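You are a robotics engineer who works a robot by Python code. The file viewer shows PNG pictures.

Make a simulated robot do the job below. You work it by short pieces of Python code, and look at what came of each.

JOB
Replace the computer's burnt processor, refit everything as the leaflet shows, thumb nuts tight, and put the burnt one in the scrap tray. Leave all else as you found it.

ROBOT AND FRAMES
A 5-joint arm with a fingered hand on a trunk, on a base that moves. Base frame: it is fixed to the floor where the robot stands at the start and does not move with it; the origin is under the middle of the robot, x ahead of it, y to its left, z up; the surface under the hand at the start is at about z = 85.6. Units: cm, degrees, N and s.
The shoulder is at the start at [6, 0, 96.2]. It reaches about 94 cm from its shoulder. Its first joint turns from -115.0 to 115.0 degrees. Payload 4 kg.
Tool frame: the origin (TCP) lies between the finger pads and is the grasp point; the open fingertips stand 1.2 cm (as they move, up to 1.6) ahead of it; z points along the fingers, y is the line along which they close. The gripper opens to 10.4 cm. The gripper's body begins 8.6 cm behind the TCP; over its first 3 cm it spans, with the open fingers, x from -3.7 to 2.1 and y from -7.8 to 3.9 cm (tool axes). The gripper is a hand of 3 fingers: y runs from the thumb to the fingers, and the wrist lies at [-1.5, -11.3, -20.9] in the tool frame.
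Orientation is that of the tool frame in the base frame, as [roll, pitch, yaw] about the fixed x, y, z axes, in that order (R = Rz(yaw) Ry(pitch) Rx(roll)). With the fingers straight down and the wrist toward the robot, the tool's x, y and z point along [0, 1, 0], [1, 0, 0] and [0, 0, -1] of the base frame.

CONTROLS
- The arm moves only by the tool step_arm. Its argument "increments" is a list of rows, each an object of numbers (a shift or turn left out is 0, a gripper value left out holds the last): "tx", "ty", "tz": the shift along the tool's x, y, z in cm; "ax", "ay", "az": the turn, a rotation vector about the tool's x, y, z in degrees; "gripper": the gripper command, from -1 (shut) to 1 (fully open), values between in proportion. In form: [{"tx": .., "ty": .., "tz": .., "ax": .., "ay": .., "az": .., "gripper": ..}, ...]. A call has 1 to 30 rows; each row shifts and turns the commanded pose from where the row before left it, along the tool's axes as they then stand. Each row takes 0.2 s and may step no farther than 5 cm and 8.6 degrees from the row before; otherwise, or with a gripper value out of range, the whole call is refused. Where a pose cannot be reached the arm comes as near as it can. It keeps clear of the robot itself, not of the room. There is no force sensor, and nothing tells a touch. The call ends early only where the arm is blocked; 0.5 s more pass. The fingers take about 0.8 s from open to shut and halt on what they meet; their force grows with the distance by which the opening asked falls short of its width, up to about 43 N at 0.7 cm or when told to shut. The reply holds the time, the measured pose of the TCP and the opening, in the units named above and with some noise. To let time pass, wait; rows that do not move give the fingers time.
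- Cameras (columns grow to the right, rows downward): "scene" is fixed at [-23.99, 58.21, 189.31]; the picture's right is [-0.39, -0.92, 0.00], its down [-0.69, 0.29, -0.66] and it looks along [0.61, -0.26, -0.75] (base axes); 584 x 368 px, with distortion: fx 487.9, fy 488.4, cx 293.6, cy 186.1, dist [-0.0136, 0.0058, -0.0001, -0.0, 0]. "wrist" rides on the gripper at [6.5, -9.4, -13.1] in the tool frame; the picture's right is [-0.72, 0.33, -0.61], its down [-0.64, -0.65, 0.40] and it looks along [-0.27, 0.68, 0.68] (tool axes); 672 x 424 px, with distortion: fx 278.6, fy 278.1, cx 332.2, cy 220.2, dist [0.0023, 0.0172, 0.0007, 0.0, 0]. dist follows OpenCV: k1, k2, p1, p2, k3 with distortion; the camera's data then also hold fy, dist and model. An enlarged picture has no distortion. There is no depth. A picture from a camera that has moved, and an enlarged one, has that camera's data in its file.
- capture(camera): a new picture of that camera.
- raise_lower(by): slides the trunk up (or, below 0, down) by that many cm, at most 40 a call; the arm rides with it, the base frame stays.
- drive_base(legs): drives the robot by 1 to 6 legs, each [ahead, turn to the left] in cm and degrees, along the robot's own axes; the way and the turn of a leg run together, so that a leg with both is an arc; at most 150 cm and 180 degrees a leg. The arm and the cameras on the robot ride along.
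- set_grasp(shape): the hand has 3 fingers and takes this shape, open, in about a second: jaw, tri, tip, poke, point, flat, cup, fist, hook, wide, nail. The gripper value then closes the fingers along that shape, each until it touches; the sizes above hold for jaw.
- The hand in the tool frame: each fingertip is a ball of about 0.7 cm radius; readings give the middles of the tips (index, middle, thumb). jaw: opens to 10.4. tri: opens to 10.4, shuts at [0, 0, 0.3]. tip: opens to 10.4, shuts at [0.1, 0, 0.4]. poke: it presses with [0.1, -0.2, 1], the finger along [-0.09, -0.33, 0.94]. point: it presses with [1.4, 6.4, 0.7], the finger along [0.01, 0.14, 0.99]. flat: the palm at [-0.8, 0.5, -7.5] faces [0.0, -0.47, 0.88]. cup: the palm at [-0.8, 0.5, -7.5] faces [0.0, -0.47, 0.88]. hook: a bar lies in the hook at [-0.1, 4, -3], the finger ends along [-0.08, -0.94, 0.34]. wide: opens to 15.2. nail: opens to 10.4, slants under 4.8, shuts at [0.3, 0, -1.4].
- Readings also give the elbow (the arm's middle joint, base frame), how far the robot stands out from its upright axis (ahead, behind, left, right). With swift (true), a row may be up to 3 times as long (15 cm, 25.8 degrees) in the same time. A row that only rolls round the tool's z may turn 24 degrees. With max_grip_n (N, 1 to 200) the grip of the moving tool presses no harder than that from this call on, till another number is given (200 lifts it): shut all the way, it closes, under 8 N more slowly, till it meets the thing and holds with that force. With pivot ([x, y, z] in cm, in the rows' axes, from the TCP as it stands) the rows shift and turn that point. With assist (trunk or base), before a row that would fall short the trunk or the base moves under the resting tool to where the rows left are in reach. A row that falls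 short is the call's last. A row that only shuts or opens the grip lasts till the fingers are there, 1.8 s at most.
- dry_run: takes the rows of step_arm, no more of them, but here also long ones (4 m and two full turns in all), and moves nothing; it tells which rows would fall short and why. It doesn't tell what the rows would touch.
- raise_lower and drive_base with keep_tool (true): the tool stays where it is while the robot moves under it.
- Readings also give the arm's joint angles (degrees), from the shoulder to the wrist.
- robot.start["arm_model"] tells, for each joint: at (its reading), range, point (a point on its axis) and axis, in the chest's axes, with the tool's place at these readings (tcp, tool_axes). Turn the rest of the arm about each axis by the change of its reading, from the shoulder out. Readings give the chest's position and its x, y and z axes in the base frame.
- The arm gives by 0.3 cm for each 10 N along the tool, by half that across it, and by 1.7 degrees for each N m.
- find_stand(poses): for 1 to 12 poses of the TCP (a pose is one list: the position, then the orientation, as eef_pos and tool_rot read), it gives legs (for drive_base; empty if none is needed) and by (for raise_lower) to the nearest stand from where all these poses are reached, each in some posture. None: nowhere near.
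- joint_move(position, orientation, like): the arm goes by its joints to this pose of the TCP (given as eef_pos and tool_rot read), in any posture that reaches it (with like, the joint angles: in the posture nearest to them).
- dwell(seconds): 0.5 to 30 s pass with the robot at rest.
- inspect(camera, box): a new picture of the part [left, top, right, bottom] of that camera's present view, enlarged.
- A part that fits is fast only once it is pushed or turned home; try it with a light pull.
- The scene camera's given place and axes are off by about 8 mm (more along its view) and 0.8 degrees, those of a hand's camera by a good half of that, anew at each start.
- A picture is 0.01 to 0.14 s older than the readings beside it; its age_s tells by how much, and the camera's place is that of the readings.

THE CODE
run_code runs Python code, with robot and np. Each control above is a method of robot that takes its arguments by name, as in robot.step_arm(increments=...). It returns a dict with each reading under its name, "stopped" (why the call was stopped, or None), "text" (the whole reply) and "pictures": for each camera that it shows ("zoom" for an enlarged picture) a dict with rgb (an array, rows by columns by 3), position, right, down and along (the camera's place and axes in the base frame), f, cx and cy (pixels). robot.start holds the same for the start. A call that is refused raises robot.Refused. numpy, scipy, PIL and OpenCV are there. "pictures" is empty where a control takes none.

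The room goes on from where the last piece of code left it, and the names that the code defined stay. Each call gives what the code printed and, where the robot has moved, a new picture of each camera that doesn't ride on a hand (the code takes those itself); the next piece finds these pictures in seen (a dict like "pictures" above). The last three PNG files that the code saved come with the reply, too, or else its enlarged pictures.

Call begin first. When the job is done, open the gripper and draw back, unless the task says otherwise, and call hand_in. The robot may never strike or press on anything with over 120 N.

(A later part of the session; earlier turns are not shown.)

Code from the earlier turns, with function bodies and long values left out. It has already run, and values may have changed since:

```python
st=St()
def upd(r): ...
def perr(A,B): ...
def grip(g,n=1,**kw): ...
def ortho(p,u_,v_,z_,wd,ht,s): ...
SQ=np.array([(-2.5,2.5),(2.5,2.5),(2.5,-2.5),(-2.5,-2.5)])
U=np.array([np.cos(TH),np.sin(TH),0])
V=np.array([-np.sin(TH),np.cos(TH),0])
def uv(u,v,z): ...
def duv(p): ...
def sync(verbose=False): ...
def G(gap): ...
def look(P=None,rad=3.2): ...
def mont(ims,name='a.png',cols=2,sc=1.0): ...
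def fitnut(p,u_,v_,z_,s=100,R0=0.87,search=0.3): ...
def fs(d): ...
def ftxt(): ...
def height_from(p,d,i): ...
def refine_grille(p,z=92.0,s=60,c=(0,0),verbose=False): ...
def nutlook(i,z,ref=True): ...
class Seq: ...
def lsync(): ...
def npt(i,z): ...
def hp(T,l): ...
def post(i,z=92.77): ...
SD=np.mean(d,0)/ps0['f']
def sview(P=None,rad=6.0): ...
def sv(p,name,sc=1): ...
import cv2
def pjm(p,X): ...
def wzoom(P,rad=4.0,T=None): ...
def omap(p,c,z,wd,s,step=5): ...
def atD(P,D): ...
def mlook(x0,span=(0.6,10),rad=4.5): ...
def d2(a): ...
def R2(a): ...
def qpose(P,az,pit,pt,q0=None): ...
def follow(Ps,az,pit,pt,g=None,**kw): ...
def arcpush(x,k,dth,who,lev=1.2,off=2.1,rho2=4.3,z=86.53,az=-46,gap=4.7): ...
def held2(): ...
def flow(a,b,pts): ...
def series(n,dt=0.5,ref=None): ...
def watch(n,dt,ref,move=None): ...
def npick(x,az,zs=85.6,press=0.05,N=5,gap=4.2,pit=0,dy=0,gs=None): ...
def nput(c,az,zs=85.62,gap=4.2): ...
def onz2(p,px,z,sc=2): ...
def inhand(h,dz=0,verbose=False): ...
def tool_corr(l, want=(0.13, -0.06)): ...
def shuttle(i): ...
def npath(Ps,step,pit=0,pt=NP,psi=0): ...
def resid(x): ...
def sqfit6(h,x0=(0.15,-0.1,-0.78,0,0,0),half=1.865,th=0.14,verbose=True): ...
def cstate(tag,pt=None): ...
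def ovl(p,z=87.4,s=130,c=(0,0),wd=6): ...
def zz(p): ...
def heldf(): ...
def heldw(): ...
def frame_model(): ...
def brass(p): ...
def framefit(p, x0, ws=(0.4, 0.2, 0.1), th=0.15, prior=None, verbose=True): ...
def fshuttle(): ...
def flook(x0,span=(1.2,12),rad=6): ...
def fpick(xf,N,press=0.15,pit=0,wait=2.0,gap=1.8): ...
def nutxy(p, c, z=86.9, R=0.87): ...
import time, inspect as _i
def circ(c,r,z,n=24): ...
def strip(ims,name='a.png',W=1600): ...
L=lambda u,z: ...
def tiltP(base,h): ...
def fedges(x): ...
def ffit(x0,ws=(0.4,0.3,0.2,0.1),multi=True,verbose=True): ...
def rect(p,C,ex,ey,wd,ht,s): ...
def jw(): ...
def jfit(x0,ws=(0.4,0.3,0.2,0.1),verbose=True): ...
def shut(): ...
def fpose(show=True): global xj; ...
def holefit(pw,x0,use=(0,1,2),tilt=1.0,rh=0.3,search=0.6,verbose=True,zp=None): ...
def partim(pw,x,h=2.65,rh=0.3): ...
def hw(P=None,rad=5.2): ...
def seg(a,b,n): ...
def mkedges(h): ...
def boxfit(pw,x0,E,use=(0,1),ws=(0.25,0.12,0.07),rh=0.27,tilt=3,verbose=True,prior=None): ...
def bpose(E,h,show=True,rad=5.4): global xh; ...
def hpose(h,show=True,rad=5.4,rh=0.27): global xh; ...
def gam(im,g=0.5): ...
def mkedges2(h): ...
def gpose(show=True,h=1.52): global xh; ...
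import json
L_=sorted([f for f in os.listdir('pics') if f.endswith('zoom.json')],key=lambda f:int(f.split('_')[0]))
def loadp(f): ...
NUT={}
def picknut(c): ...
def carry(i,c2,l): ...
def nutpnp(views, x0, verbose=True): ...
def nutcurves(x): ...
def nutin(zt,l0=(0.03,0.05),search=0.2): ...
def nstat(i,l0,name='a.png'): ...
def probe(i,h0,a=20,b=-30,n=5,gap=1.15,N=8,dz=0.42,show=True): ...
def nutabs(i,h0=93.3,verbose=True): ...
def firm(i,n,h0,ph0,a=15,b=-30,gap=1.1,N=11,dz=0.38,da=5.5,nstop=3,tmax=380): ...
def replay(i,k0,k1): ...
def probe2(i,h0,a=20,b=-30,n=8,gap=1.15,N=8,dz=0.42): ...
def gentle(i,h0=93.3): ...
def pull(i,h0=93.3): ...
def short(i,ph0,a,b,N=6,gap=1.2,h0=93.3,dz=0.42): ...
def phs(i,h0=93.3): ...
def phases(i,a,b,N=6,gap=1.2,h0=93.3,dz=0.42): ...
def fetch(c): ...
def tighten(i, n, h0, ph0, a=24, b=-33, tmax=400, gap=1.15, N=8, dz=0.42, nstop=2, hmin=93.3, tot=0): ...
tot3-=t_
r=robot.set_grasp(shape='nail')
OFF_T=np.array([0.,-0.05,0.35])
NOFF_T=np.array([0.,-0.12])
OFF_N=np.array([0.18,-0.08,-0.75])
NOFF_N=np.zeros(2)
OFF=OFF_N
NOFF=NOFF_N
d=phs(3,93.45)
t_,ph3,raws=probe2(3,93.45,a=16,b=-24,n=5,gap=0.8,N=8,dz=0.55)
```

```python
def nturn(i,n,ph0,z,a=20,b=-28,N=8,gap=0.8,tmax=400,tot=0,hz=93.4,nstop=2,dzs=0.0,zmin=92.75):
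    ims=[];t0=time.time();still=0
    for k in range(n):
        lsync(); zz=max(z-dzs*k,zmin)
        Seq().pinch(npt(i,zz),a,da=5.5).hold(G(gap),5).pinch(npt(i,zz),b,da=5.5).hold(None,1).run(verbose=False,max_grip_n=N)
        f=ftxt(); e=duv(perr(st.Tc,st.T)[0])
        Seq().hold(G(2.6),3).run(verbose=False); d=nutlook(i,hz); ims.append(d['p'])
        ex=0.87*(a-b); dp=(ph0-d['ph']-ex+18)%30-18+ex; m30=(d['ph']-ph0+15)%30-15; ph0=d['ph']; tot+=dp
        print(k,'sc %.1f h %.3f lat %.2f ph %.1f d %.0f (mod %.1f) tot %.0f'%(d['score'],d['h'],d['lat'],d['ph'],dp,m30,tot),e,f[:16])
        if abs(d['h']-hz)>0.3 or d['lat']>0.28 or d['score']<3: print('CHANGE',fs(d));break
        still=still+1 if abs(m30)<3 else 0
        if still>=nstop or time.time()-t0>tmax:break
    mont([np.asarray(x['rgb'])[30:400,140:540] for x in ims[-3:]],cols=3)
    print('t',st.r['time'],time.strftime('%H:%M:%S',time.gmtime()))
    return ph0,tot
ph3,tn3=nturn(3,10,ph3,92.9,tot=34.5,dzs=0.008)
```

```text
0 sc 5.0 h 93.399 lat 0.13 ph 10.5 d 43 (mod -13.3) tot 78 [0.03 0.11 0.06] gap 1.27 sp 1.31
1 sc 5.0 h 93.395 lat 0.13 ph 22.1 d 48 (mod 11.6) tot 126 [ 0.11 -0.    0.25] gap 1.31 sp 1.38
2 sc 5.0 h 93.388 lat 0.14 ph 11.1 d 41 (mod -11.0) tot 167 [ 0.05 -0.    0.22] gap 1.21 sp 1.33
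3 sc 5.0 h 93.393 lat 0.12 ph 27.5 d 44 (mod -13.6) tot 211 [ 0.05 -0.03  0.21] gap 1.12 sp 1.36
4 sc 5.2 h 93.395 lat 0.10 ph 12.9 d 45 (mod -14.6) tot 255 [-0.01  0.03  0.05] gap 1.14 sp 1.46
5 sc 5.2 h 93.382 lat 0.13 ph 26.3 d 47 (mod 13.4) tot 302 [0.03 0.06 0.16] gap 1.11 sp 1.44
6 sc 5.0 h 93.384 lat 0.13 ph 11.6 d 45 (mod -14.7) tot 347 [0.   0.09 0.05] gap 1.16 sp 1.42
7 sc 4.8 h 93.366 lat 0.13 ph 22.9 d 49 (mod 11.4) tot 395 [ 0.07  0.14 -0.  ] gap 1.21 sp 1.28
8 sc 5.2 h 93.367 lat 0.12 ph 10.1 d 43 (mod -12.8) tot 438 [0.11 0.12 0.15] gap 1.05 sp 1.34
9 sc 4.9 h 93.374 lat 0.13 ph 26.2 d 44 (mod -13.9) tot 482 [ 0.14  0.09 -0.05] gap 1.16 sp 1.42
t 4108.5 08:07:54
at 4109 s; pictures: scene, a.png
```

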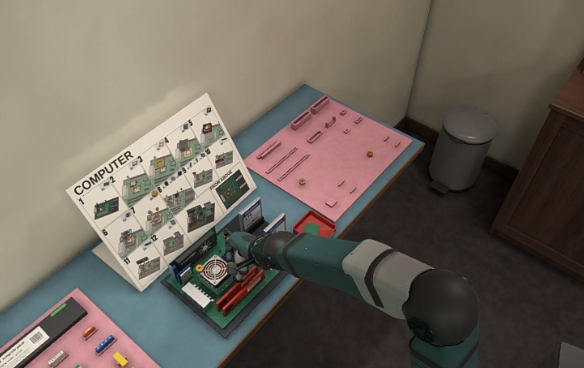

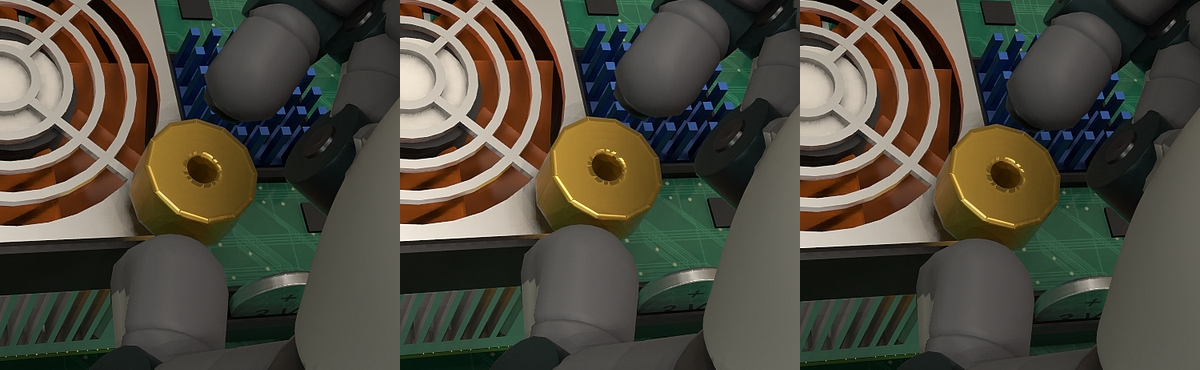

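```python
def sheight(i,z=93.4,n=1):
    o=[]
    for k in range(n):
        s=sview(uv(*SQ[i],z-0.2),2.0); d=fitnut(s,*SQ[i],z,R0=0.9,search=0.2); d['z']=z; h,lat=height_from(s,d,i); o.append((h,lat,d['ph'],d['score']))
    print('scene nut',i,np.round(o,3).tolist()); return d['im']
def up(i,z=96.5):
    sync(); P=hp(st.Tc,OFF); Seq().pinch(npt(i,P[2]+0.1),0,da=5.5).pinch(npt(i,z),0,dp=1.0).run(verbose=False); sync()
up(3,97.5)
dA,pA=nutabs(3,93.5); dB,pB=nutabs(1,93.3); refine_grille(pA,verbose=True)
strip([sheight(3,93.5,2),sheight(1,93.3,2),dA['im'],dB['im']])
```

```text
3 u -2.53 v -2.48 R 0.900 ph 26.9 sc 5.62 h 93.457 lat 0.00 nlm 8
1 u 2.51 v 2.49 R 0.903 ph 5.9 sc 6.38 h 93.318 lat 0.01 nlm 8
grille shift 0.129 0.059 3215
scene nut 3 [[93.981, 0.097, 10.572, 0.95], [93.908, 0.089, 11.56, 0.94]]
scene nut 1 [[93.333, 0.039, 6.304, 5.474], [93.334, 0.039, 6.495, 5.467]]
at 4111 s; pictures: scene, a.png
```

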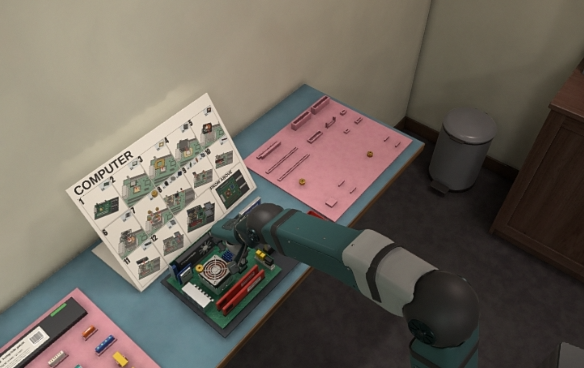

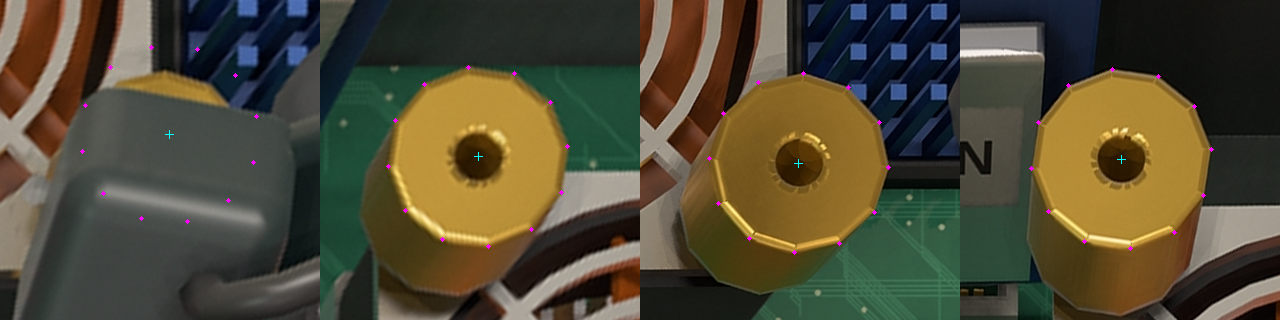

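```python
Seq().pinch(npt(3,93.0),0,dp=0.7).run(verbose=False); sync()
ph3,tn3=nturn(3,19,ph3,92.85,tot=tn3,dzs=0.004,zmin=92.8,hz=93.3)
```

```text
0 sc 5.1 h 93.352 lat 0.12 ph 12.8 d 43 (mod -13.4) tot 525 [0.03 0.06 0.04] gap 1.17 sp 1.44
1 sc 5.0 h 93.355 lat 0.13 ph 29.2 d 44 (mod -13.6) tot 569 [ 0.11  0.06 -0.15] gap 1.17 sp 1.47
2 sc 5.1 h 93.359 lat 0.12 ph 10.5 d 49 (mod 11.3) tot 618 [ 0.24 -0.01  0.11] gap 1.24 sp 1.46
3 sc 4.8 h 93.341 lat 0.10 ph 27.1 d 43 (mod -13.4) tot 661 [0.06 0.07 0.  ] gap 1.24 sp 1.33
4 sc 5.1 h 93.343 lat 0.09 ph 13.9 d 43 (mod -13.2) tot 704 [0.02 0.04 0.07] gap 1.23 sp 1.35
5 sc 5.0 h 93.348 lat 0.11 ph 2.7 d 41 (mod -11.2) tot 746 [0.13 0.1  0.11] gap 1.13 sp 1.30
6 sc 4.8 h 93.351 lat 0.10 ph 20.1 d 43 (mod -12.6) tot 788 [ 0.15  0.14 -0.04] gap 1.06 sp 1.25
7 sc 5.2 h 93.347 lat 0.10 ph 9.5 d 41 (mod -10.6) tot 829 [ 0.1   0.01 -0.04] gap 1.11 sp 1.31
8 sc 4.8 h 93.336 lat 0.10 ph 2.4 d 37 (mod -7.0) tot 866 [0.13 0.17 0.05] gap 1.27 sp 1.44
9 sc 5.1 h 93.345 lat 0.12 ph 9.0 d 53 (mod 6.5) tot 919 [-0.03 -0.07  0.11] gap 1.15 sp 1.30
10 sc 5.2 h 93.326 lat 0.11 ph 28.7 d 40 (mod -10.3) tot 960 [-0.04  0.01 -0.07] gap 1.17 sp 1.45
11 sc 5.1 h 93.324 lat 0.11 ph 11.6 d 47 (mod 12.9) tot 1007 [ 0.1   0.05 -0.  ] gap 1.26 sp 1.42
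12 sc 5.0 h 93.333 lat 0.10 ph 9.9 d 32 (mod -1.7) tot 1038 [ 0.01 -0.06  0.02] gap 1.11 sp 1.36
13 sc 4.9 h 93.332 lat 0.10 ph 7.8 d 32 (mod -2.1) tot 1070 [ 0.04 -0.03  0.06] gap 1.26 sp 1.35
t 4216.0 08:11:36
at 4216 s; pictures: scene, a.png
```

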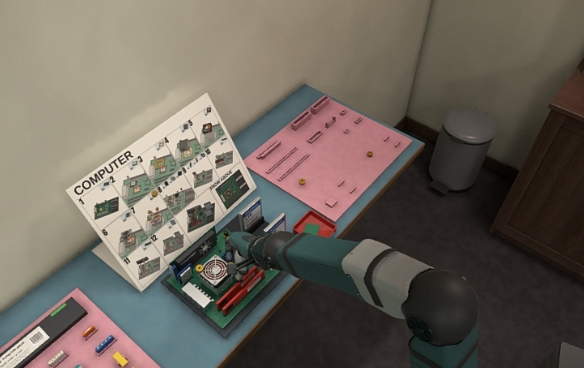

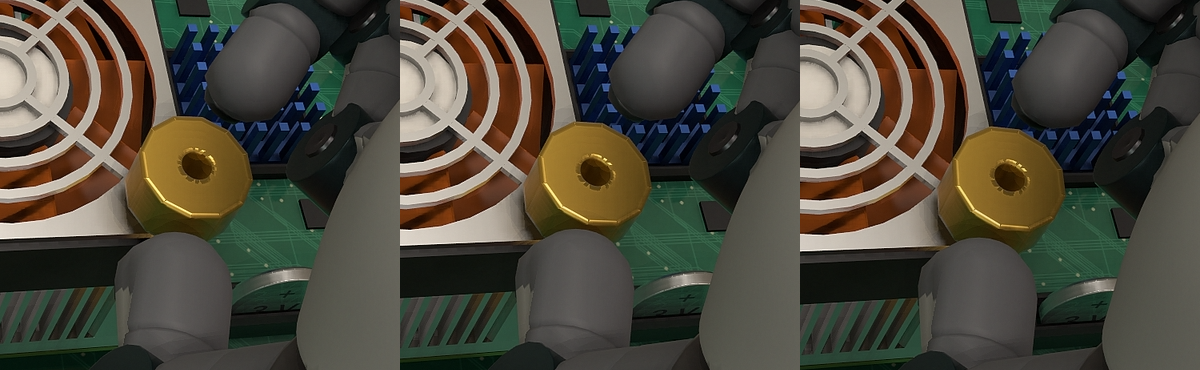

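```python
t_,ph3,raws=probe2(3,93.3,a=16,b=-24,n=5,gap=0.8,N=8,dz=0.5)
up(3,97.5); dA,pA=nutabs(3,93.35); dB,pB=nutabs(1,93.3); refine_grille(pA,verbose=True)
```

```text
open ph 8.7 sc 5.2 gap 2.61 sp 2.78 [ 0.13  2.04 -1.32][ 0.17 -2.13 -1.56] [ 0.2   0.03 -0.12]
shut ph 8.8 sc 2.8 gap 1.26 sp 1.44 [ 0.36  1.32 -1.38][ 0.32 -1.52 -1.52] [ 0.15 -0.09 -0.  ]
psi 8 ph 7.4 sc 3.0 gap 1.25 sp 1.38 [ 0.49  1.25 -1.37][ 0.28 -1.52 -1.51] [ 0.07  0.02 -0.07]
psi 0 ph 7.7 sc 2.6 gap 1.25 sp 1.38 [ 0.49  1.25 -1.37][ 0.28 -1.52 -1.51] [ 0.07 -0.03 -0.09]
psi -8 ph 6.4 sc 2.5 gap 1.20 sp 1.32 [ 0.42  1.2  -1.46][ 0.28 -1.52 -1.51] [-0.05 -0.09  0.04]
psi -16 ph 5.6 sc 2.6 gap 1.23 sp 1.50 [ 0.37  1.37 -1.4 ][ 0.08 -1.51 -1.5 ] [-0.05  0.1  -0.07]
psi -24 ph 28.0 sc 2.8 gap 1.23 sp 1.43 [ 0.37  1.37 -1.4 ][ 0.23 -1.45 -1.5 ] [-0.07  0.08 -0.04]
open ph 28.6 sc 4.4 gap 3.19 sp 3.30 [ 0.26  2.35 -1.38][ 0.15 -2.35 -1.51] [ 0.08 -0.17 -0.04]
steps [ 0.1 -1.4  0.4 -1.3 -0.8 -7.6  0.6] total -10.1
3 u -2.49 v -2.51 R 0.903 ph 29.1 sc 5.57 h 93.377 lat 0.00 nlm 9
1 u 2.52 v 2.49 R 0.903 ph 5.9 sc 6.32 h 93.321 lat 0.01 nlm 8
grille shift 0.09 0.062 3328
at 4228 s; pictures: scene, a.png
```

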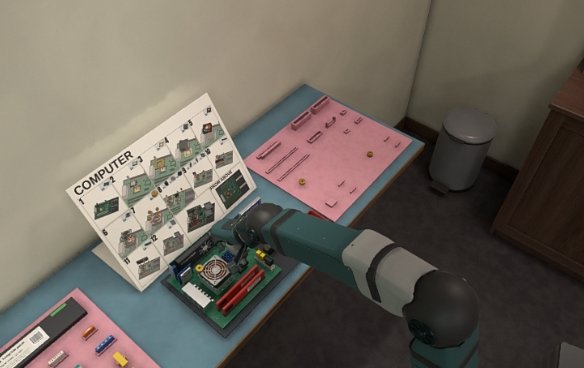

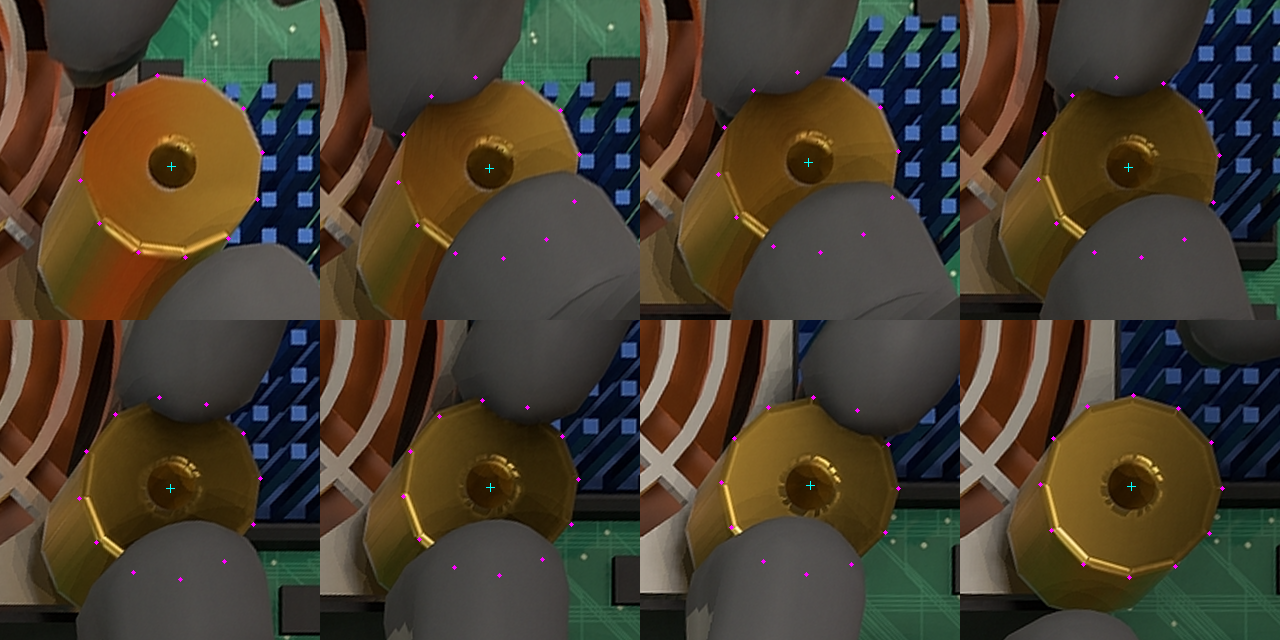

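```python
Seq().pinch(npt(3,92.9),0,dp=0.7).run(verbose=False); sync()
t_,ph3,raws=probe2(3,93.3,a=16,b=-24,n=5,gap=0.6,N=16,dz=0.5)
```

```text
open ph 28.8 sc 5.0 gap 3.19 sp 3.30 [ 0.26  2.35 -1.38][ 0.15 -2.35 -1.51] [-0.01  0.07  0.2 ]
shut ph 27.5 sc 2.5 gap 1.03 sp 1.31 [ 0.26  1.23 -1.38][ 0.19 -1.48 -1.51] [0.06 0.07 0.08]
psi 8 ph 21.1 sc 2.5 gap 1.03 sp 1.31 [ 0.26  1.23 -1.38][ 0.19 -1.48 -1.51] [0.09 0.04 0.2 ]
psi 0 ph 15.4 sc 2.5 gap 1.02 sp 1.31 [ 0.26  1.23 -1.38][ 0.19 -1.48 -1.51] [0.09 0.04 0.21]
psi -8 ph 7.1 sc 2.4 gap 1.02 sp 1.31 [ 0.26  1.23 -1.38][ 0.19 -1.48 -1.51] [0.13 0.07 0.05]
psi -16 ph 29.3 sc 2.5 gap 1.01 sp 1.31 [ 0.26  1.23 -1.38][ 0.19 -1.48 -1.51] [0.13 0.02 0.05]
psi -24 ph 20.7 sc 2.7 gap 1.04 sp 1.31 [ 0.26  1.23 -1.38][ 0.19 -1.48 -1.51] [ 0.14 -0.03  0.23]
open ph 19.4 sc 4.6 gap 3.17 sp 3.39 [ 0.2   2.34 -1.44][ 0.25 -2.45 -1.47] [-0.   -0.05 -0.11]
steps [-1.3 -6.4 -5.7 -8.3 -7.8 -8.6 -1.4] total -39.5
at 4238 s; pictures: scene, a.png
```

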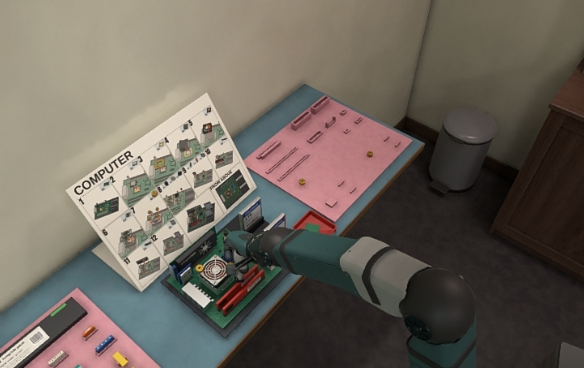

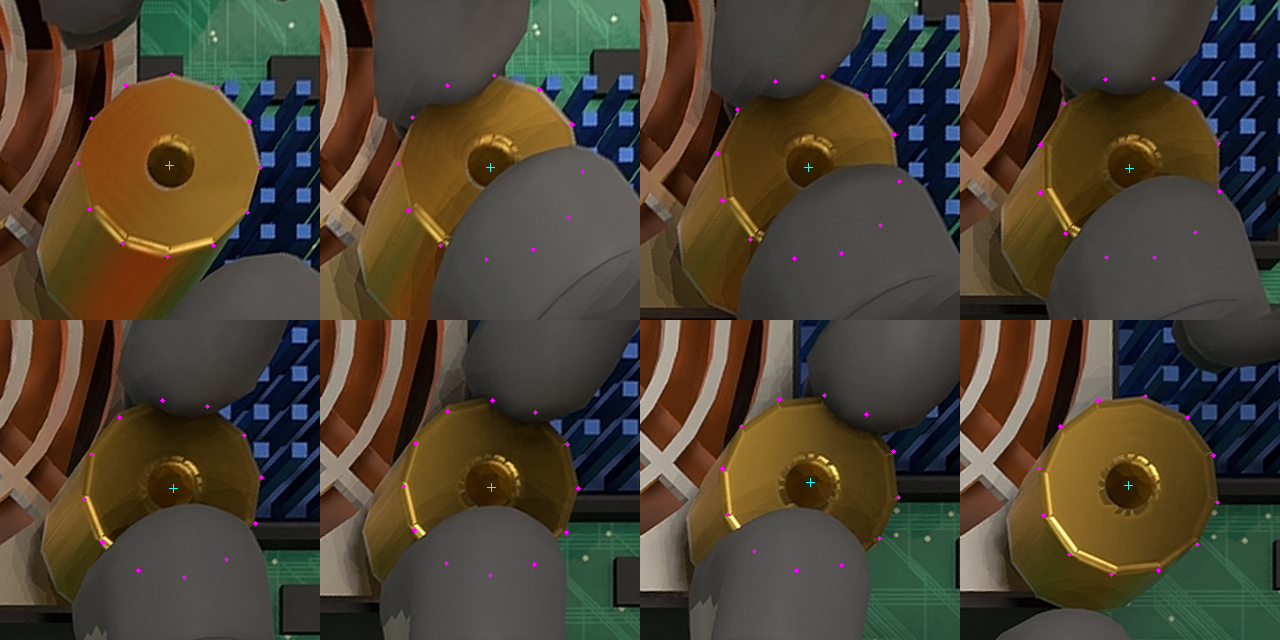

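```python
ph3,tn3=nturn(3,6,ph3,92.8,tot=0,zmin=92.8,hz=93.3,N=16,gap=0.6)
up(3,97.5); dA,pA=nutabs(3,93.35); dB,pB=nutabs(1,93.3); refine_grille(pA,verbose=True)
```

```text
0 sc 5.0 h 93.322 lat 0.09 ph 7.3 d 42 (mod -12.0) tot 42 [ 0.12  0.01 -0.15] gap 1.03 sp 1.34
1 sc 5.1 h 93.328 lat 0.10 ph 1.5 d 36 (mod -5.8) tot 78 [ 0.11 -0.07  0.18] gap 1.10 sp 1.26
2 sc 5.0 h 93.325 lat 0.09 ph 5.4 d 26 (mod 3.9) tot 104 [-0.05  0.09  0.14] gap 1.18 sp 1.52
3 sc 4.8 h 93.329 lat 0.07 ph 21.0 d 44 (mod -14.4) tot 148 [ 0.06  0.03 -0.03] gap 1.25 sp 1.39
4 sc 4.7 h 93.313 lat 0.08 ph 14.2 d 37 (mod -6.8) tot 185 [ 0.08  0.25 -0.05] gap 1.16 sp 1.39
5 sc 4.9 h 93.320 lat 0.10 ph 1.1 d 43 (mod -13.0) tot 228 [0.21 0.05 0.  ] gap 1.14 sp 1.34
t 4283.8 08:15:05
3 u -2.51 v -2.51 R 0.902 ph 1.9 sc 5.85 h 93.341 lat 0.01 nlm 8
1 u 2.51 v 2.48 R 0.903 ph 6.2 sc 6.51 h 93.317 lat 0.02 nlm 7
grille shift 0.074 0.056 3530
at 4286 s; pictures: scene, a.png
```

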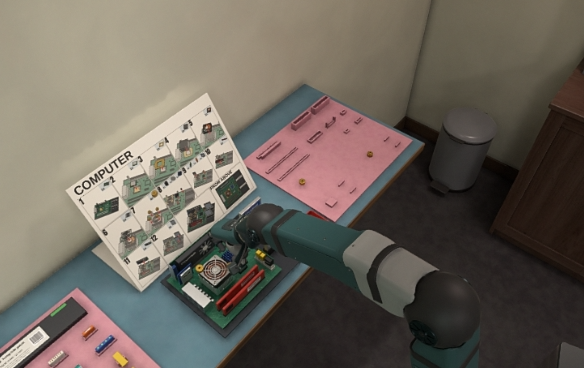

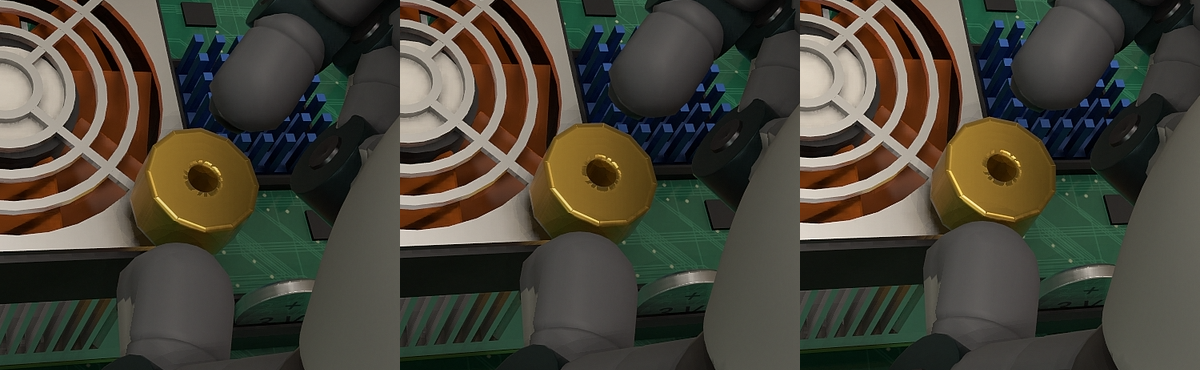

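```python
def stepturn(i,n,z=92.8,a=16,b=-24,ns=4,gap=0.6,N=16,h0=93.3,tmax=380,thr=5,nstop=2):
    t0=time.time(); still=0; T=0
    for k in range(n):
        lsync(); out=[]; ims=[]
        def lk(): d=phs(i,h0); out.append(d['ph']); ims.append(d['im']); return d
        Seq().pinch(npt(i,z),a,da=5.5,dp=0.6).hold(G(gap),5).run(verbose=False,max_grip_n=N); lk()
        for psi in np.linspace(a,b,ns+1)[1:]:
            Seq().pinch(npt(i,z),psi,da=5.5).run(verbose=False); lk()
        f=ftxt(); e=duv(perr(st.Tc,st.T)[0])
        Seq().hold(G(2.6),3).run(verbose=False); d=lk()
        dd=(np.diff(out)+18)%30-18; T+=dd.sum()
        print('N',N,'ph %.0f'%out[0],dd.round(1),'sum %.1f -> ph %.1f'%(dd.sum(),out[-1]),e,f[:16])
        still=still+1 if dd.sum()>-thr else 0
        if d['score']<3 or still>=nstop or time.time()-t0>tmax: break
    strip(ims); print('total %.0f'%T,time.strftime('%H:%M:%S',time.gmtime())); return T
T_=stepturn(3,6)
```

```text
N 16 ph 1 [ 1.2  0.3 -0.4 -3.3 -0.4] sum -2.6 -> ph 28.3 [-0.04  0.26  0.33] gap 1.17 sp 1.40
N 16 ph 1 [-2.1  0.8  0.8  1.2 -4.4] sum -3.7 -> ph 26.8 [0.06 0.11 0.13] gap 1.15 sp 1.35
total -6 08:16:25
at 4303 s; pictures: scene, a.png
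```

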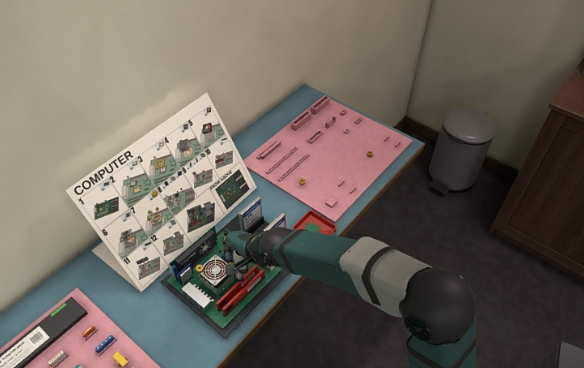

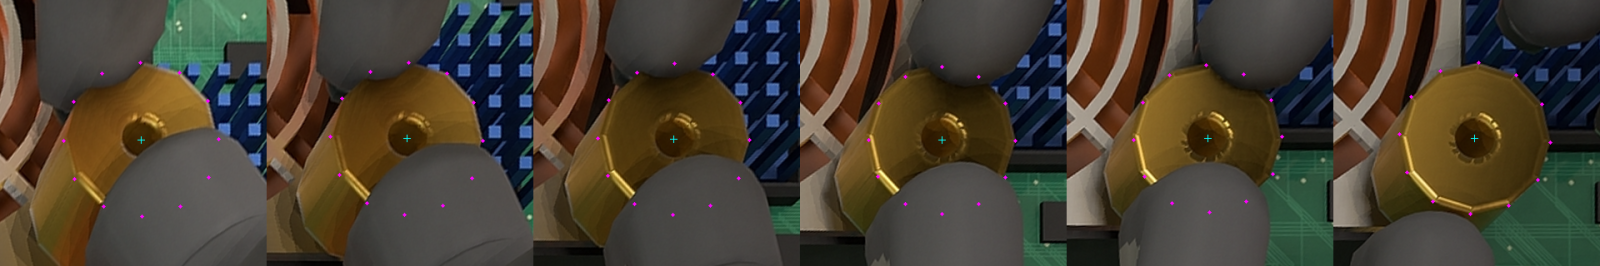

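```python
T_=stepturn(3,2,N=26,gap=0.5)
```

```text
N 26 ph 28 [-1.7 -5.7 -7.4 -9.   3.2] sum -20.5 -> ph 7.2 [0.   0.11 0.19] gap 1.14 sp 1.43
N 26 ph 9 [-1.2 -2.5 -6.2  0.  -1.9] sum -11.7 -> ph 27.4 [0.16 0.14 0.13] gap 1.05 sp 1.37
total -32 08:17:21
at 4320 s; pictures: scene, a.png
```

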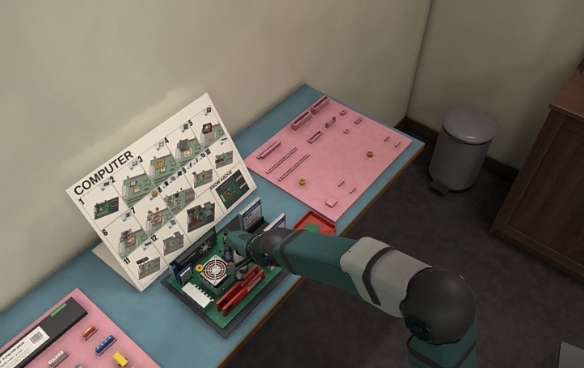

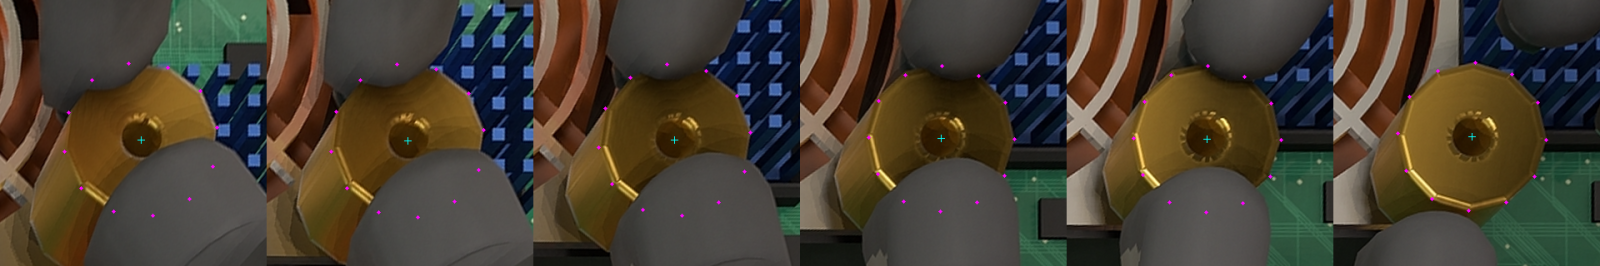

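```python
cand=[]
for f in L_:
    k=int(f.split('_')[0])
    if k>1032: break
    j=json.load(open('pics/'+f))
    if abs(j['position'][2]-189.31)>0.1 or j['f']<1200: continue
    q_={kk:(np.array(v) if isinstance(v,list) else v) for kk,v in j.items()}
    q_['cx']+=SD[0]*q_['f']; q_['cy']+=SD[1]*q_['f']
    px=pjm(q_,np.array([post(i,93.3) for i in range(4)]))
    ins=[i for i in range(4) if 20<px[i,0]<564 and 20<px[i,1]<348]
    if ins: cand.append((f,round(j['f']),ins))
print(cand)
def sfit(q_,i,z=93.3):
    d=fitnut(q_,*SQ[i],z,R0=0.9,search=0.2); d['z']=z; h,lat=height_from(q_,d,i); return h,lat,d['ph'],d['score'],d
for f,ff,ins in cand:
    q_=loadp(f); q_['cx']+=SD[0]*q_['f']; q_['cy']+=SD[1]*q_['f']
    print(f,ff,' | '.join('%d h %.3f lat %.2f ph %.0f sc %.1f'%(i,*sfit(q_,i)[:4]) for i in ins))
```

```text
[('008_zoom.json', 2594, [0, 1, 2, 3]), ('010_zoom.json', 2013, [0, 1, 2]), ('289_zoom.json', 1701, [0, 1, 2, 3]), ('299_zoom.json', 1701, [0, 1, 2, 3]), ('506_zoom.json', 2560, [0, 1, 2, 3])]
008_zoom.json 2594 0 h 93.366 lat 0.00 ph 0 sc 5.3 | 1 h 93.396 lat 0.03 ph 29 sc 5.0 | 2 h 93.432 lat 0.00 ph 30 sc 5.1 | 3 h 93.416 lat 0.03 ph 29 sc 5.1
010_zoom.json 2013 0 h 93.379 lat 0.00 ph 0 sc 5.0 | 1 h 93.392 lat 0.03 ph 29 sc 4.8 | 2 h 93.431 lat 0.00 ph 30 sc 4.7
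289_zoom.json 1701 0 h 93.391 lat 0.04 ph 27 sc 1.1 | 1 h 92.922 lat 0.07 ph 6 sc 0.6 | 2 h 93.576 lat 0.17 ph 3 sc 0.7 | 3 h 93.328 lat 0.04 ph 29 sc 2.3
299_zoom.json 1701 0 h 93.389 lat 0.08 ph 14 sc 1.1 | 1 h 92.951 lat 0.05 ph 9 sc 0.5 | 2 h 93.536 lat 0.17 ph 6 sc 0.7 | 3 h 93.329 lat 0.04 ph 26 sc 2.3
506_zoom.json 2560 0 h 93.745 lat 0.18 ph 27 sc 1.1 | 1 h 93.396 lat 0.03 ph 3 sc 4.7 | 2 h 93.419 lat 0.01 ph 3 sc 4.9 | 3 h 93.417 lat 0.02 ph 2 sc 4.8
at 4320 s; pictures: none, as the robot has not moved
```

```python
up(3,98); npath([(0,-10,101)],2.5,pt=OFF); sync()
S_old=loadp('008_zoom.json'); S_old['cx']+=SD[0]*S_old['f']; S_old['cy']+=SD[1]*S_old['f']
def scene_now():
    j=json.load(open('pics/008_zoom.json')); return sview(uv(0,0,91.5),5.3)
S_new=scene_now(); print(S_new['f'])
print(' | '.join('%d h %.3f lat %.2f ph %.0f sc %.1f'%(i,*sfit(S_new,i)[:4]) for i in (1,3)))
def shift(pa,pb,c,z,w=2.0):
    A=ortho(pa,c[0],c[1],z,w,w,60).astype(np.float32).mean(2); B=ortho(pb,c[0],c[1],z,w,w,60).astype(np.float32).mean(2)
    (dx,dy),r=cv2.phaseCorrelate(A,B,cv2.createHanningWindow(A.shape[::-1],cv2.CV_32F)); return np.round([-dy/60,-dx/60,r],3)
for c,z in (((1,4.6),88),((-2,4.6),88),((5.3,3.5),90),((-5.6,1),90.25),((0,0),92),((0,3),89.5)): print(c,shift(S_old,S_new,c,z))
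strip([S_old,S_new])
```

```text
t 4324.0 uvz [  0.06 -10.26 100.36] err [ 0.01 -0.07  0.11] [ 0.13  0.15 -0.04] gap 2.65 q [25.7 11.4 97.  34.7  0. ]
3846.5
1 h 93.345 lat 0.04 ph 6 sc 5.1 | 3 h 93.387 lat 0.02 ph 29 sc 4.9
(1, 4.6) [-0.02  0.03  1.21]
(-2, 4.6) [-0.88 -0.3   0.24]
(5.3, 3.5) [-0.03  0.05  1.03]
(-5.6, 1) [-0.01  0.04  0.36]
(0, 0) [0.03 0.1  0.92]
(0, 3) [-0.01 -0.03  0.29]
at 4324 s; pictures: scene, a.png
```

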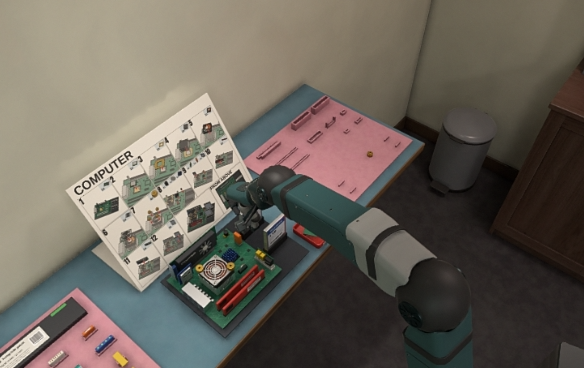

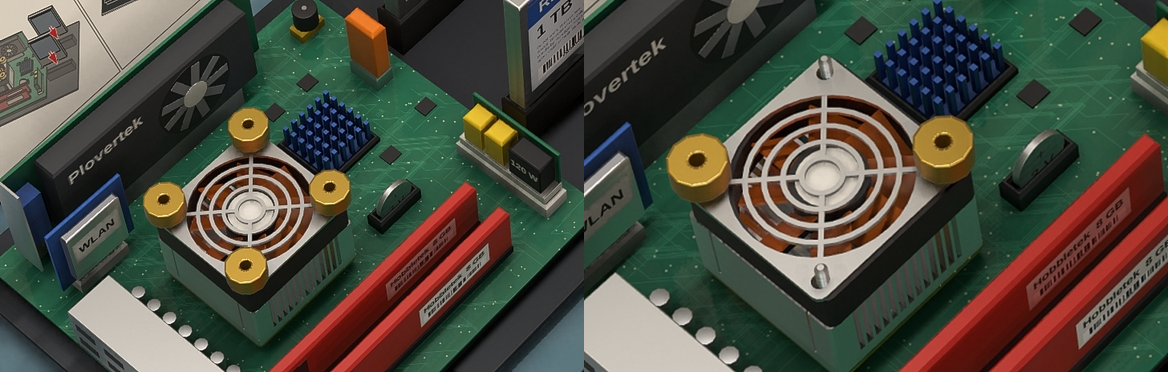

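```python
j8=json.load(open('pics/008_zoom.json')); k_=j8['f']/487.9; print(j8, k_)
def scene8():
    w=584/k_; h=368/k_; l=293.6-j8['cx']/k_; t=186.1-j8['cy']/k_
    best=None
    q_=dict(robot.inspect(camera='scene',box=[int(round(l)),int(round(t)),int(round(l+w)),int(round(t+h))])['pictures']['zoom'])
    print(q_['f'],q_['cx'],q_['cy']); q_['cx']+=SD[0]*q_['f']; q_['cy']+=SD[1]*q_['f']; return q_
def compare8(ids):
    S=scene8(); sh=np.array([shift(S_old,S,c,z,2.4) for c,z in (((1,4.6),88),((5.3,3.5),90),((0,-6.5),88.6),((-3.5,-5.5),87.5),((6.85,-2),91),((-7,-6),90))]); print(sh.tolist())
    m=np.median(sh[:,:2],axis=0); S['position']=np.array(S['position'])-U*m[0]-V*m[1]
    for i in ids:
        a=sfit(S_old,i); b=sfit(S,i); print('nut',i,'old h %.3f new h %.3f diff %.3f lat %.2f ph %.0f sc %.1f'%(a[0],b[0],b[0]-a[0],b[1],b[2],b[3]))
    print('grille',shift(S_old,S,(0,0),92,3.0))
    return S
S=compare8((1,3)); strip([S_old,S])
```

```text
{'position': [-23.99, 58.21, 189.31], 'right': [-0.3852, -0.9228, 0.0], 'down': [-0.6915, 0.2887, -0.6621], 'along': [0.611, -0.2551, -0.7494], 'f': 2593.6, 'cx': 665.0, 'cy': -233.5, 'age_s': 0.088} 5.315843410534946
2609.1 667.2 -233.3
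[[-0.009, 0.027, 1.021], [-0.016, 0.053, 0.917], [-0.008, 0.021, 0.958], [-0.009, -0.001, 0.434], [-0.015, 0.038, 0.857], [-0.008, 0.007, 0.725]]
nut 1 old h 93.396 new h 93.388 diff -0.008 lat 0.03 ph 5 sc 5.1
nut 3 old h 93.416 new h 93.433 diff 0.017 lat 0.03 ph 28 sc 4.9
grille [0.05 0.07 0.43]
at 4324 s; pictures: a.png
```

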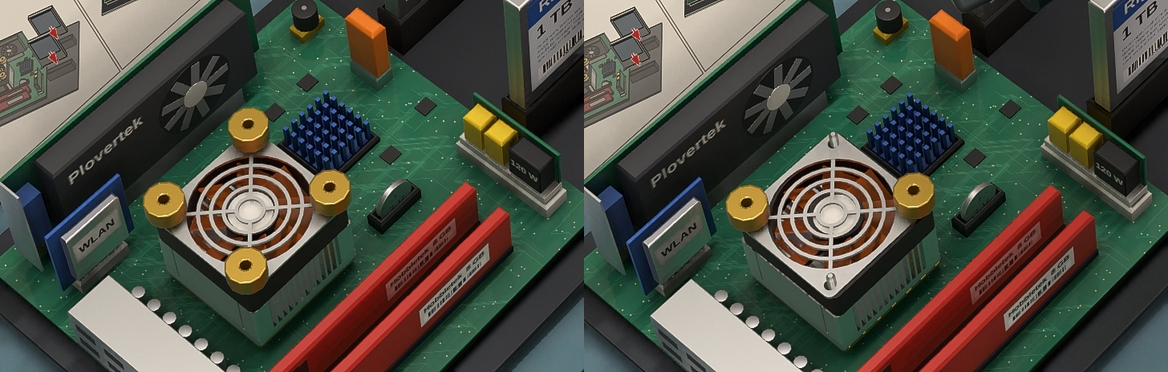

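```python
npath([(-2.5,-2.5,97)],2.0,pt=OFF); sync(); Seq().pinch(npt(3,92.9),0,dp=0.7).run(verbose=False); sync()
T_=stepturn(3,6,N=26,gap=0.5,z=92.75)
```

```text
t 4325.6 uvz [-2.46 -2.84 96.23] err [-0.03 -0.15 -0.02] [-0.11 -0.14 -0.13] gap 2.65 q [ 18.2   7.9 108.2  26.7  -0.1]
N 26 ph 28 [ 1.4 -1.7 -0.2 -1.4  0.8] sum -1.1 -> ph 26.8 [0.21 0.28 0.1 ] gap 1.14 sp 1.44
N 26 ph 26 [ 1.5  0.8 -0.8  0.8 -1.6] sum 0.7 -> ph 26.6 [0.2  0.36 0.07] gap 1.16 sp 1.30
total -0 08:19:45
at 4344 s; pictures: scene, a.png
```

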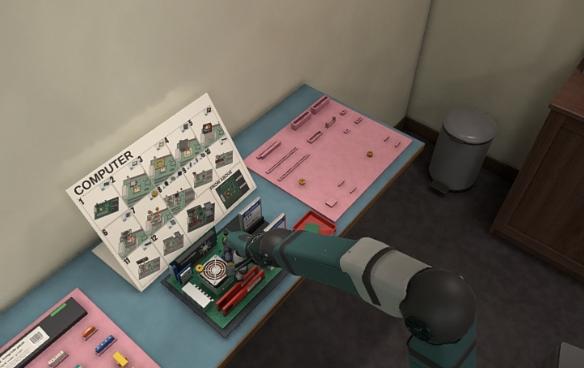

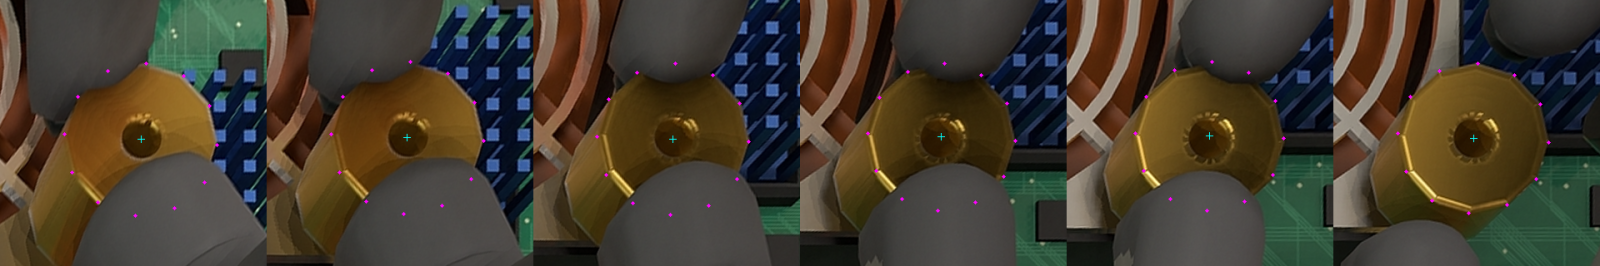

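```python
up(3,96.5); npath([(2.5,2.5,96.5)],1.5,pt=OFF); sync()
Seq().pinch(npt(1,94.2),0,dp=0.8).run(verbose=False); sync(); Seq().pinch(npt(1,92.85),0,dp=0.3).run(verbose=False)
print(duv(perr(st.Tc,st.T)[0]),ftxt()); sv(sview(uv(2,2.5,93.3),5),'b.png',2)
T_=stepturn(1,3,N=16,gap=0.6,z=92.8)
```

```text
t 4347.7 uvz [ 2.8   2.16 95.8 ] err [ 0.22 -0.16  0.05] [ 0.   -0.07 -0.31] gap 2.61 q [13.2 16.4 97.7 28.9  0.1]
[0.03 0.03 0.05] gap 2.61 sp 2.86 [ 0.21  2.14 -1.31][ 0.12 -2.11 -1.5 ]
N 16 ph 7 [ -0.6  -0.2 -14.1  11.5   1.2] sum -2.2 -> ph 5.3 [-0.06  0.    0.01] gap 1.23 sp 1.42
N 16 ph 5 [ 1.8 -0.9 -0.4  0.5 -1.5] sum -0.5 -> ph 5.0 [0.09 0.03 0.27] gap 1.17 sp 1.36
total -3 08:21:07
at 4366 s; pictures: scene, b.png, a.png
```

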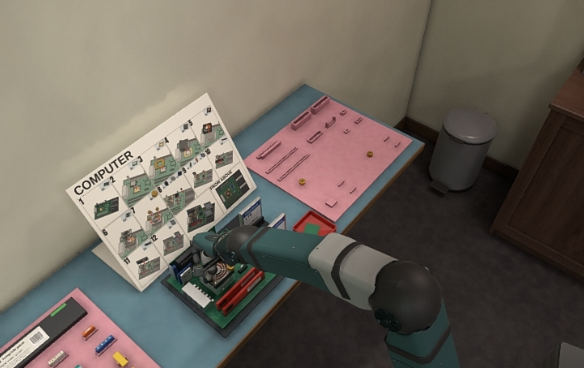

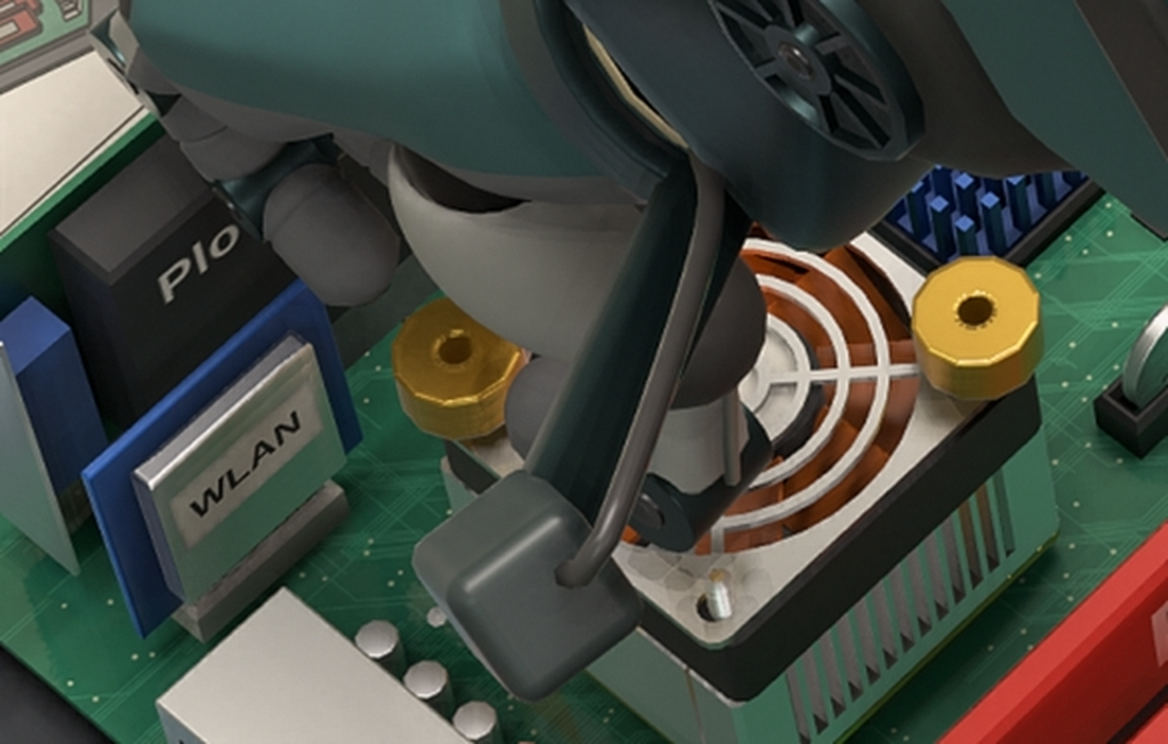

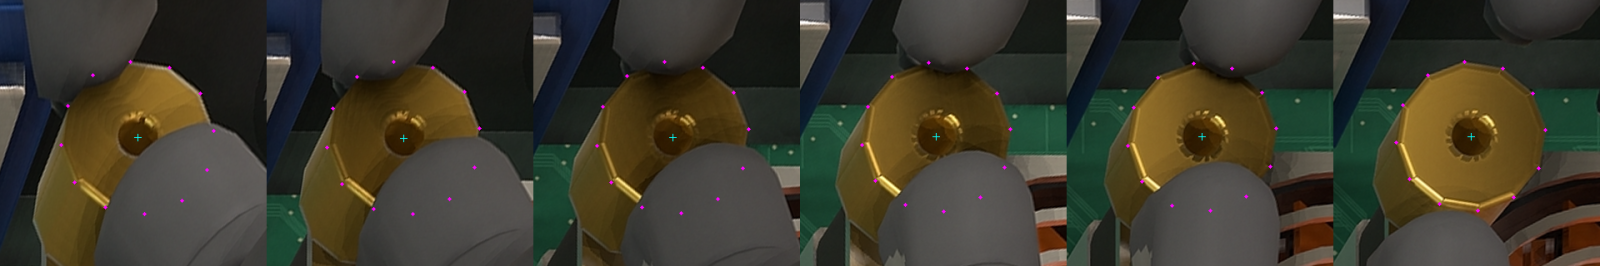

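```python
T_=stepturn(1,6,N=26,gap=0.5,z=92.78)
```

```text
N 26 ph 6 [  0.9  -1.   -0.  -11.5  -0. ] sum -11.7 -> ph 24.3 [0.06 0.14 0.17] gap 1.06 sp 1.28
N 26 ph 26 [-0.6  0.1 -2.6 -0.1  0.8] sum -2.3 -> ph 23.4 [0.02 0.21 0.07] gap 1.14 sp 1.33
N 26 ph 24 [-0.2 -1.  -1.7 -0.   1.9] sum -0.9 -> ph 23.6 [0.02 0.12 0.09] gap 1.08 sp 1.35
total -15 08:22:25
at 4392 s; pictures: scene, a.png
```

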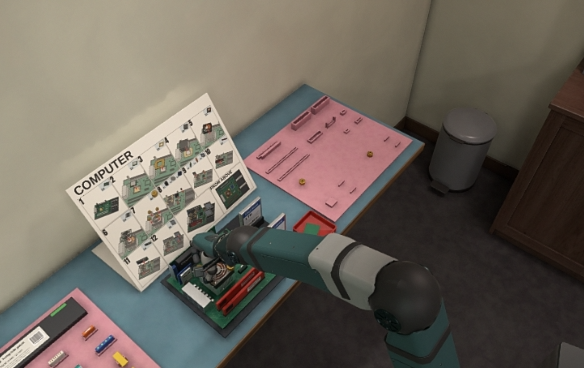

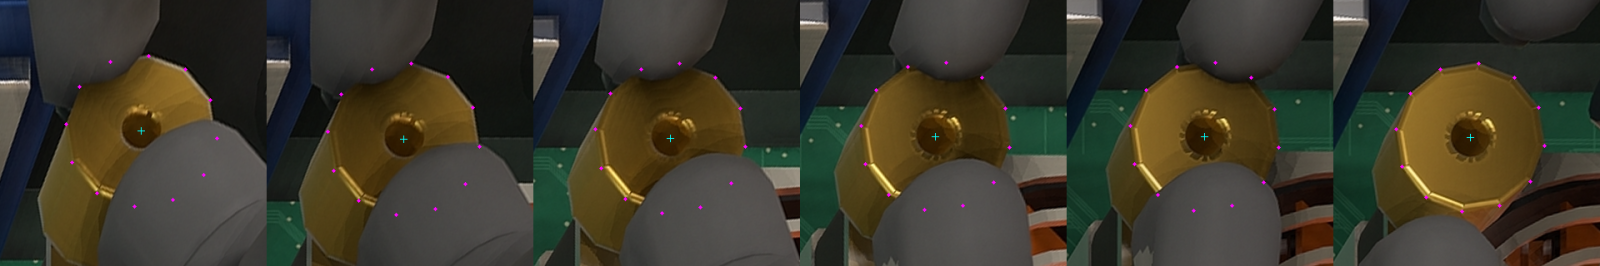

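```python
up(1,97.5)
def shape(s,gp):
    global OFF,NOFF
    r=robot.set_grasp(shape=s); upd(r); st.g=1.0; sync(); grip(G(gp),4,max_grip_n=8); sync()
    OFF,NOFF=(OFF_T,NOFF_T) if s=='tip' else (OFF_N,NOFF_N)
npath([(1,0,100)],1.5,pt=OFF); shape('tip',3.0)
def fetch(c):
    sync(); npath([(0,-5,102),(2,-33,102),(c[0],c[1],95),(c[0],c[1],90)],3.5,pt=OFF); sync()
    p=wzoom(uv(*c,86.9),2.5); d=fitnut(p,*c,86.9,R0=.88); print(fs(d))
    assert d['score']>3
    return picknut((d['u'],d['v']))
ln,c2=fetch(NUT[2])
```

```text
t 4395.3 uvz [ 1.16 -0.23 98.96] err [ 0.08 -0.05 -0.29] [-0.   -0.16 -0.02] gap 2.67 q [15.4 12.1 98.1 32.6  0.1]
t 4400.0 uvz [ 1.2  -0.27 98.94] err [ 0.15 -0.09 -0.39] [ 0.   -0.15 -0.03] gap 2.97 q [15.5 12.1 98.  32.7  0. ]
t 4403.7 uvz [  4.98 -38.01  90.37] err [-0.02 -0.19  0.02] [-0.14 -0.04  0.22] gap 2.97 q [47.3 40.6 69.2 33.  -0.3]
u 5.00 v -37.75 R 0.873 ph 19.6 sc 4.36
t 4404.8 uvz [  5.06 -37.8   88.46] err [ 0.02 -0.03 -0.09] [-0.12 -0.17  0.16] gap 2.97 q [47.2 41.3 70.9 30.5 -0.2]
nut in hand x -0.00 y -0.01 R 0.871 ph 22 sc 4.2 gap 2.97 sp 3.18 [-0.01  2.23  0.37][-0.1  -2.35  0.27]
[  5.05 -37.77]
t 4406.1 uvz [  4.99 -37.77  86.82] err [-0.08  0.01 -0.03] [-0.12 -0.17  0.16] gap 2.95 q [47.2 42.1 72.2 28.4 -0.2]
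nut in hand x 0.01 y 0.03 R 0.882 ph 22 sc 4.1 gap 2.95 sp 3.18 [-0.01  2.23  0.37][-0.1  -2.35  0.27]
t 4407.2 uvz [  5.02 -37.88  86.79] err [-0.05 -0.09 -0.06] [-0.12 -0.17  0.16] gap 2.29 q [47.2 42.1 72.3 28.3 -0.2]
t 4408.1 uvz [  5.01 -37.89  86.81] err [-0.06 -0.1  -0.04] [-0.12 -0.17  0.16] gap 1.81 q [47.2 42.1 72.3 28.3 -0.2]
nut in hand x -0.02 y 0.04 R 0.883 ph 27 sc 3.4 gap 1.81 sp 1.58 [-0.07  1.45  0.22][-0.02 -1.53  0.3 ]
t 4409.7 uvz [  4.96 -37.96  87.81] err [-0.11 -0.17 -0.04] [-0.11 -0.17  0.16] gap 1.82 q [47.2 41.7 71.4 29.7 -0.2]
nut in hand x 0.01 y 0.00 R 0.866 ph 26 sc 3.0 gap 1.82 sp 1.58 [-0.07  1.45  0.22][-0.02 -1.53  0.3 ]
at 4410 s; pictures: scene, a.png
```

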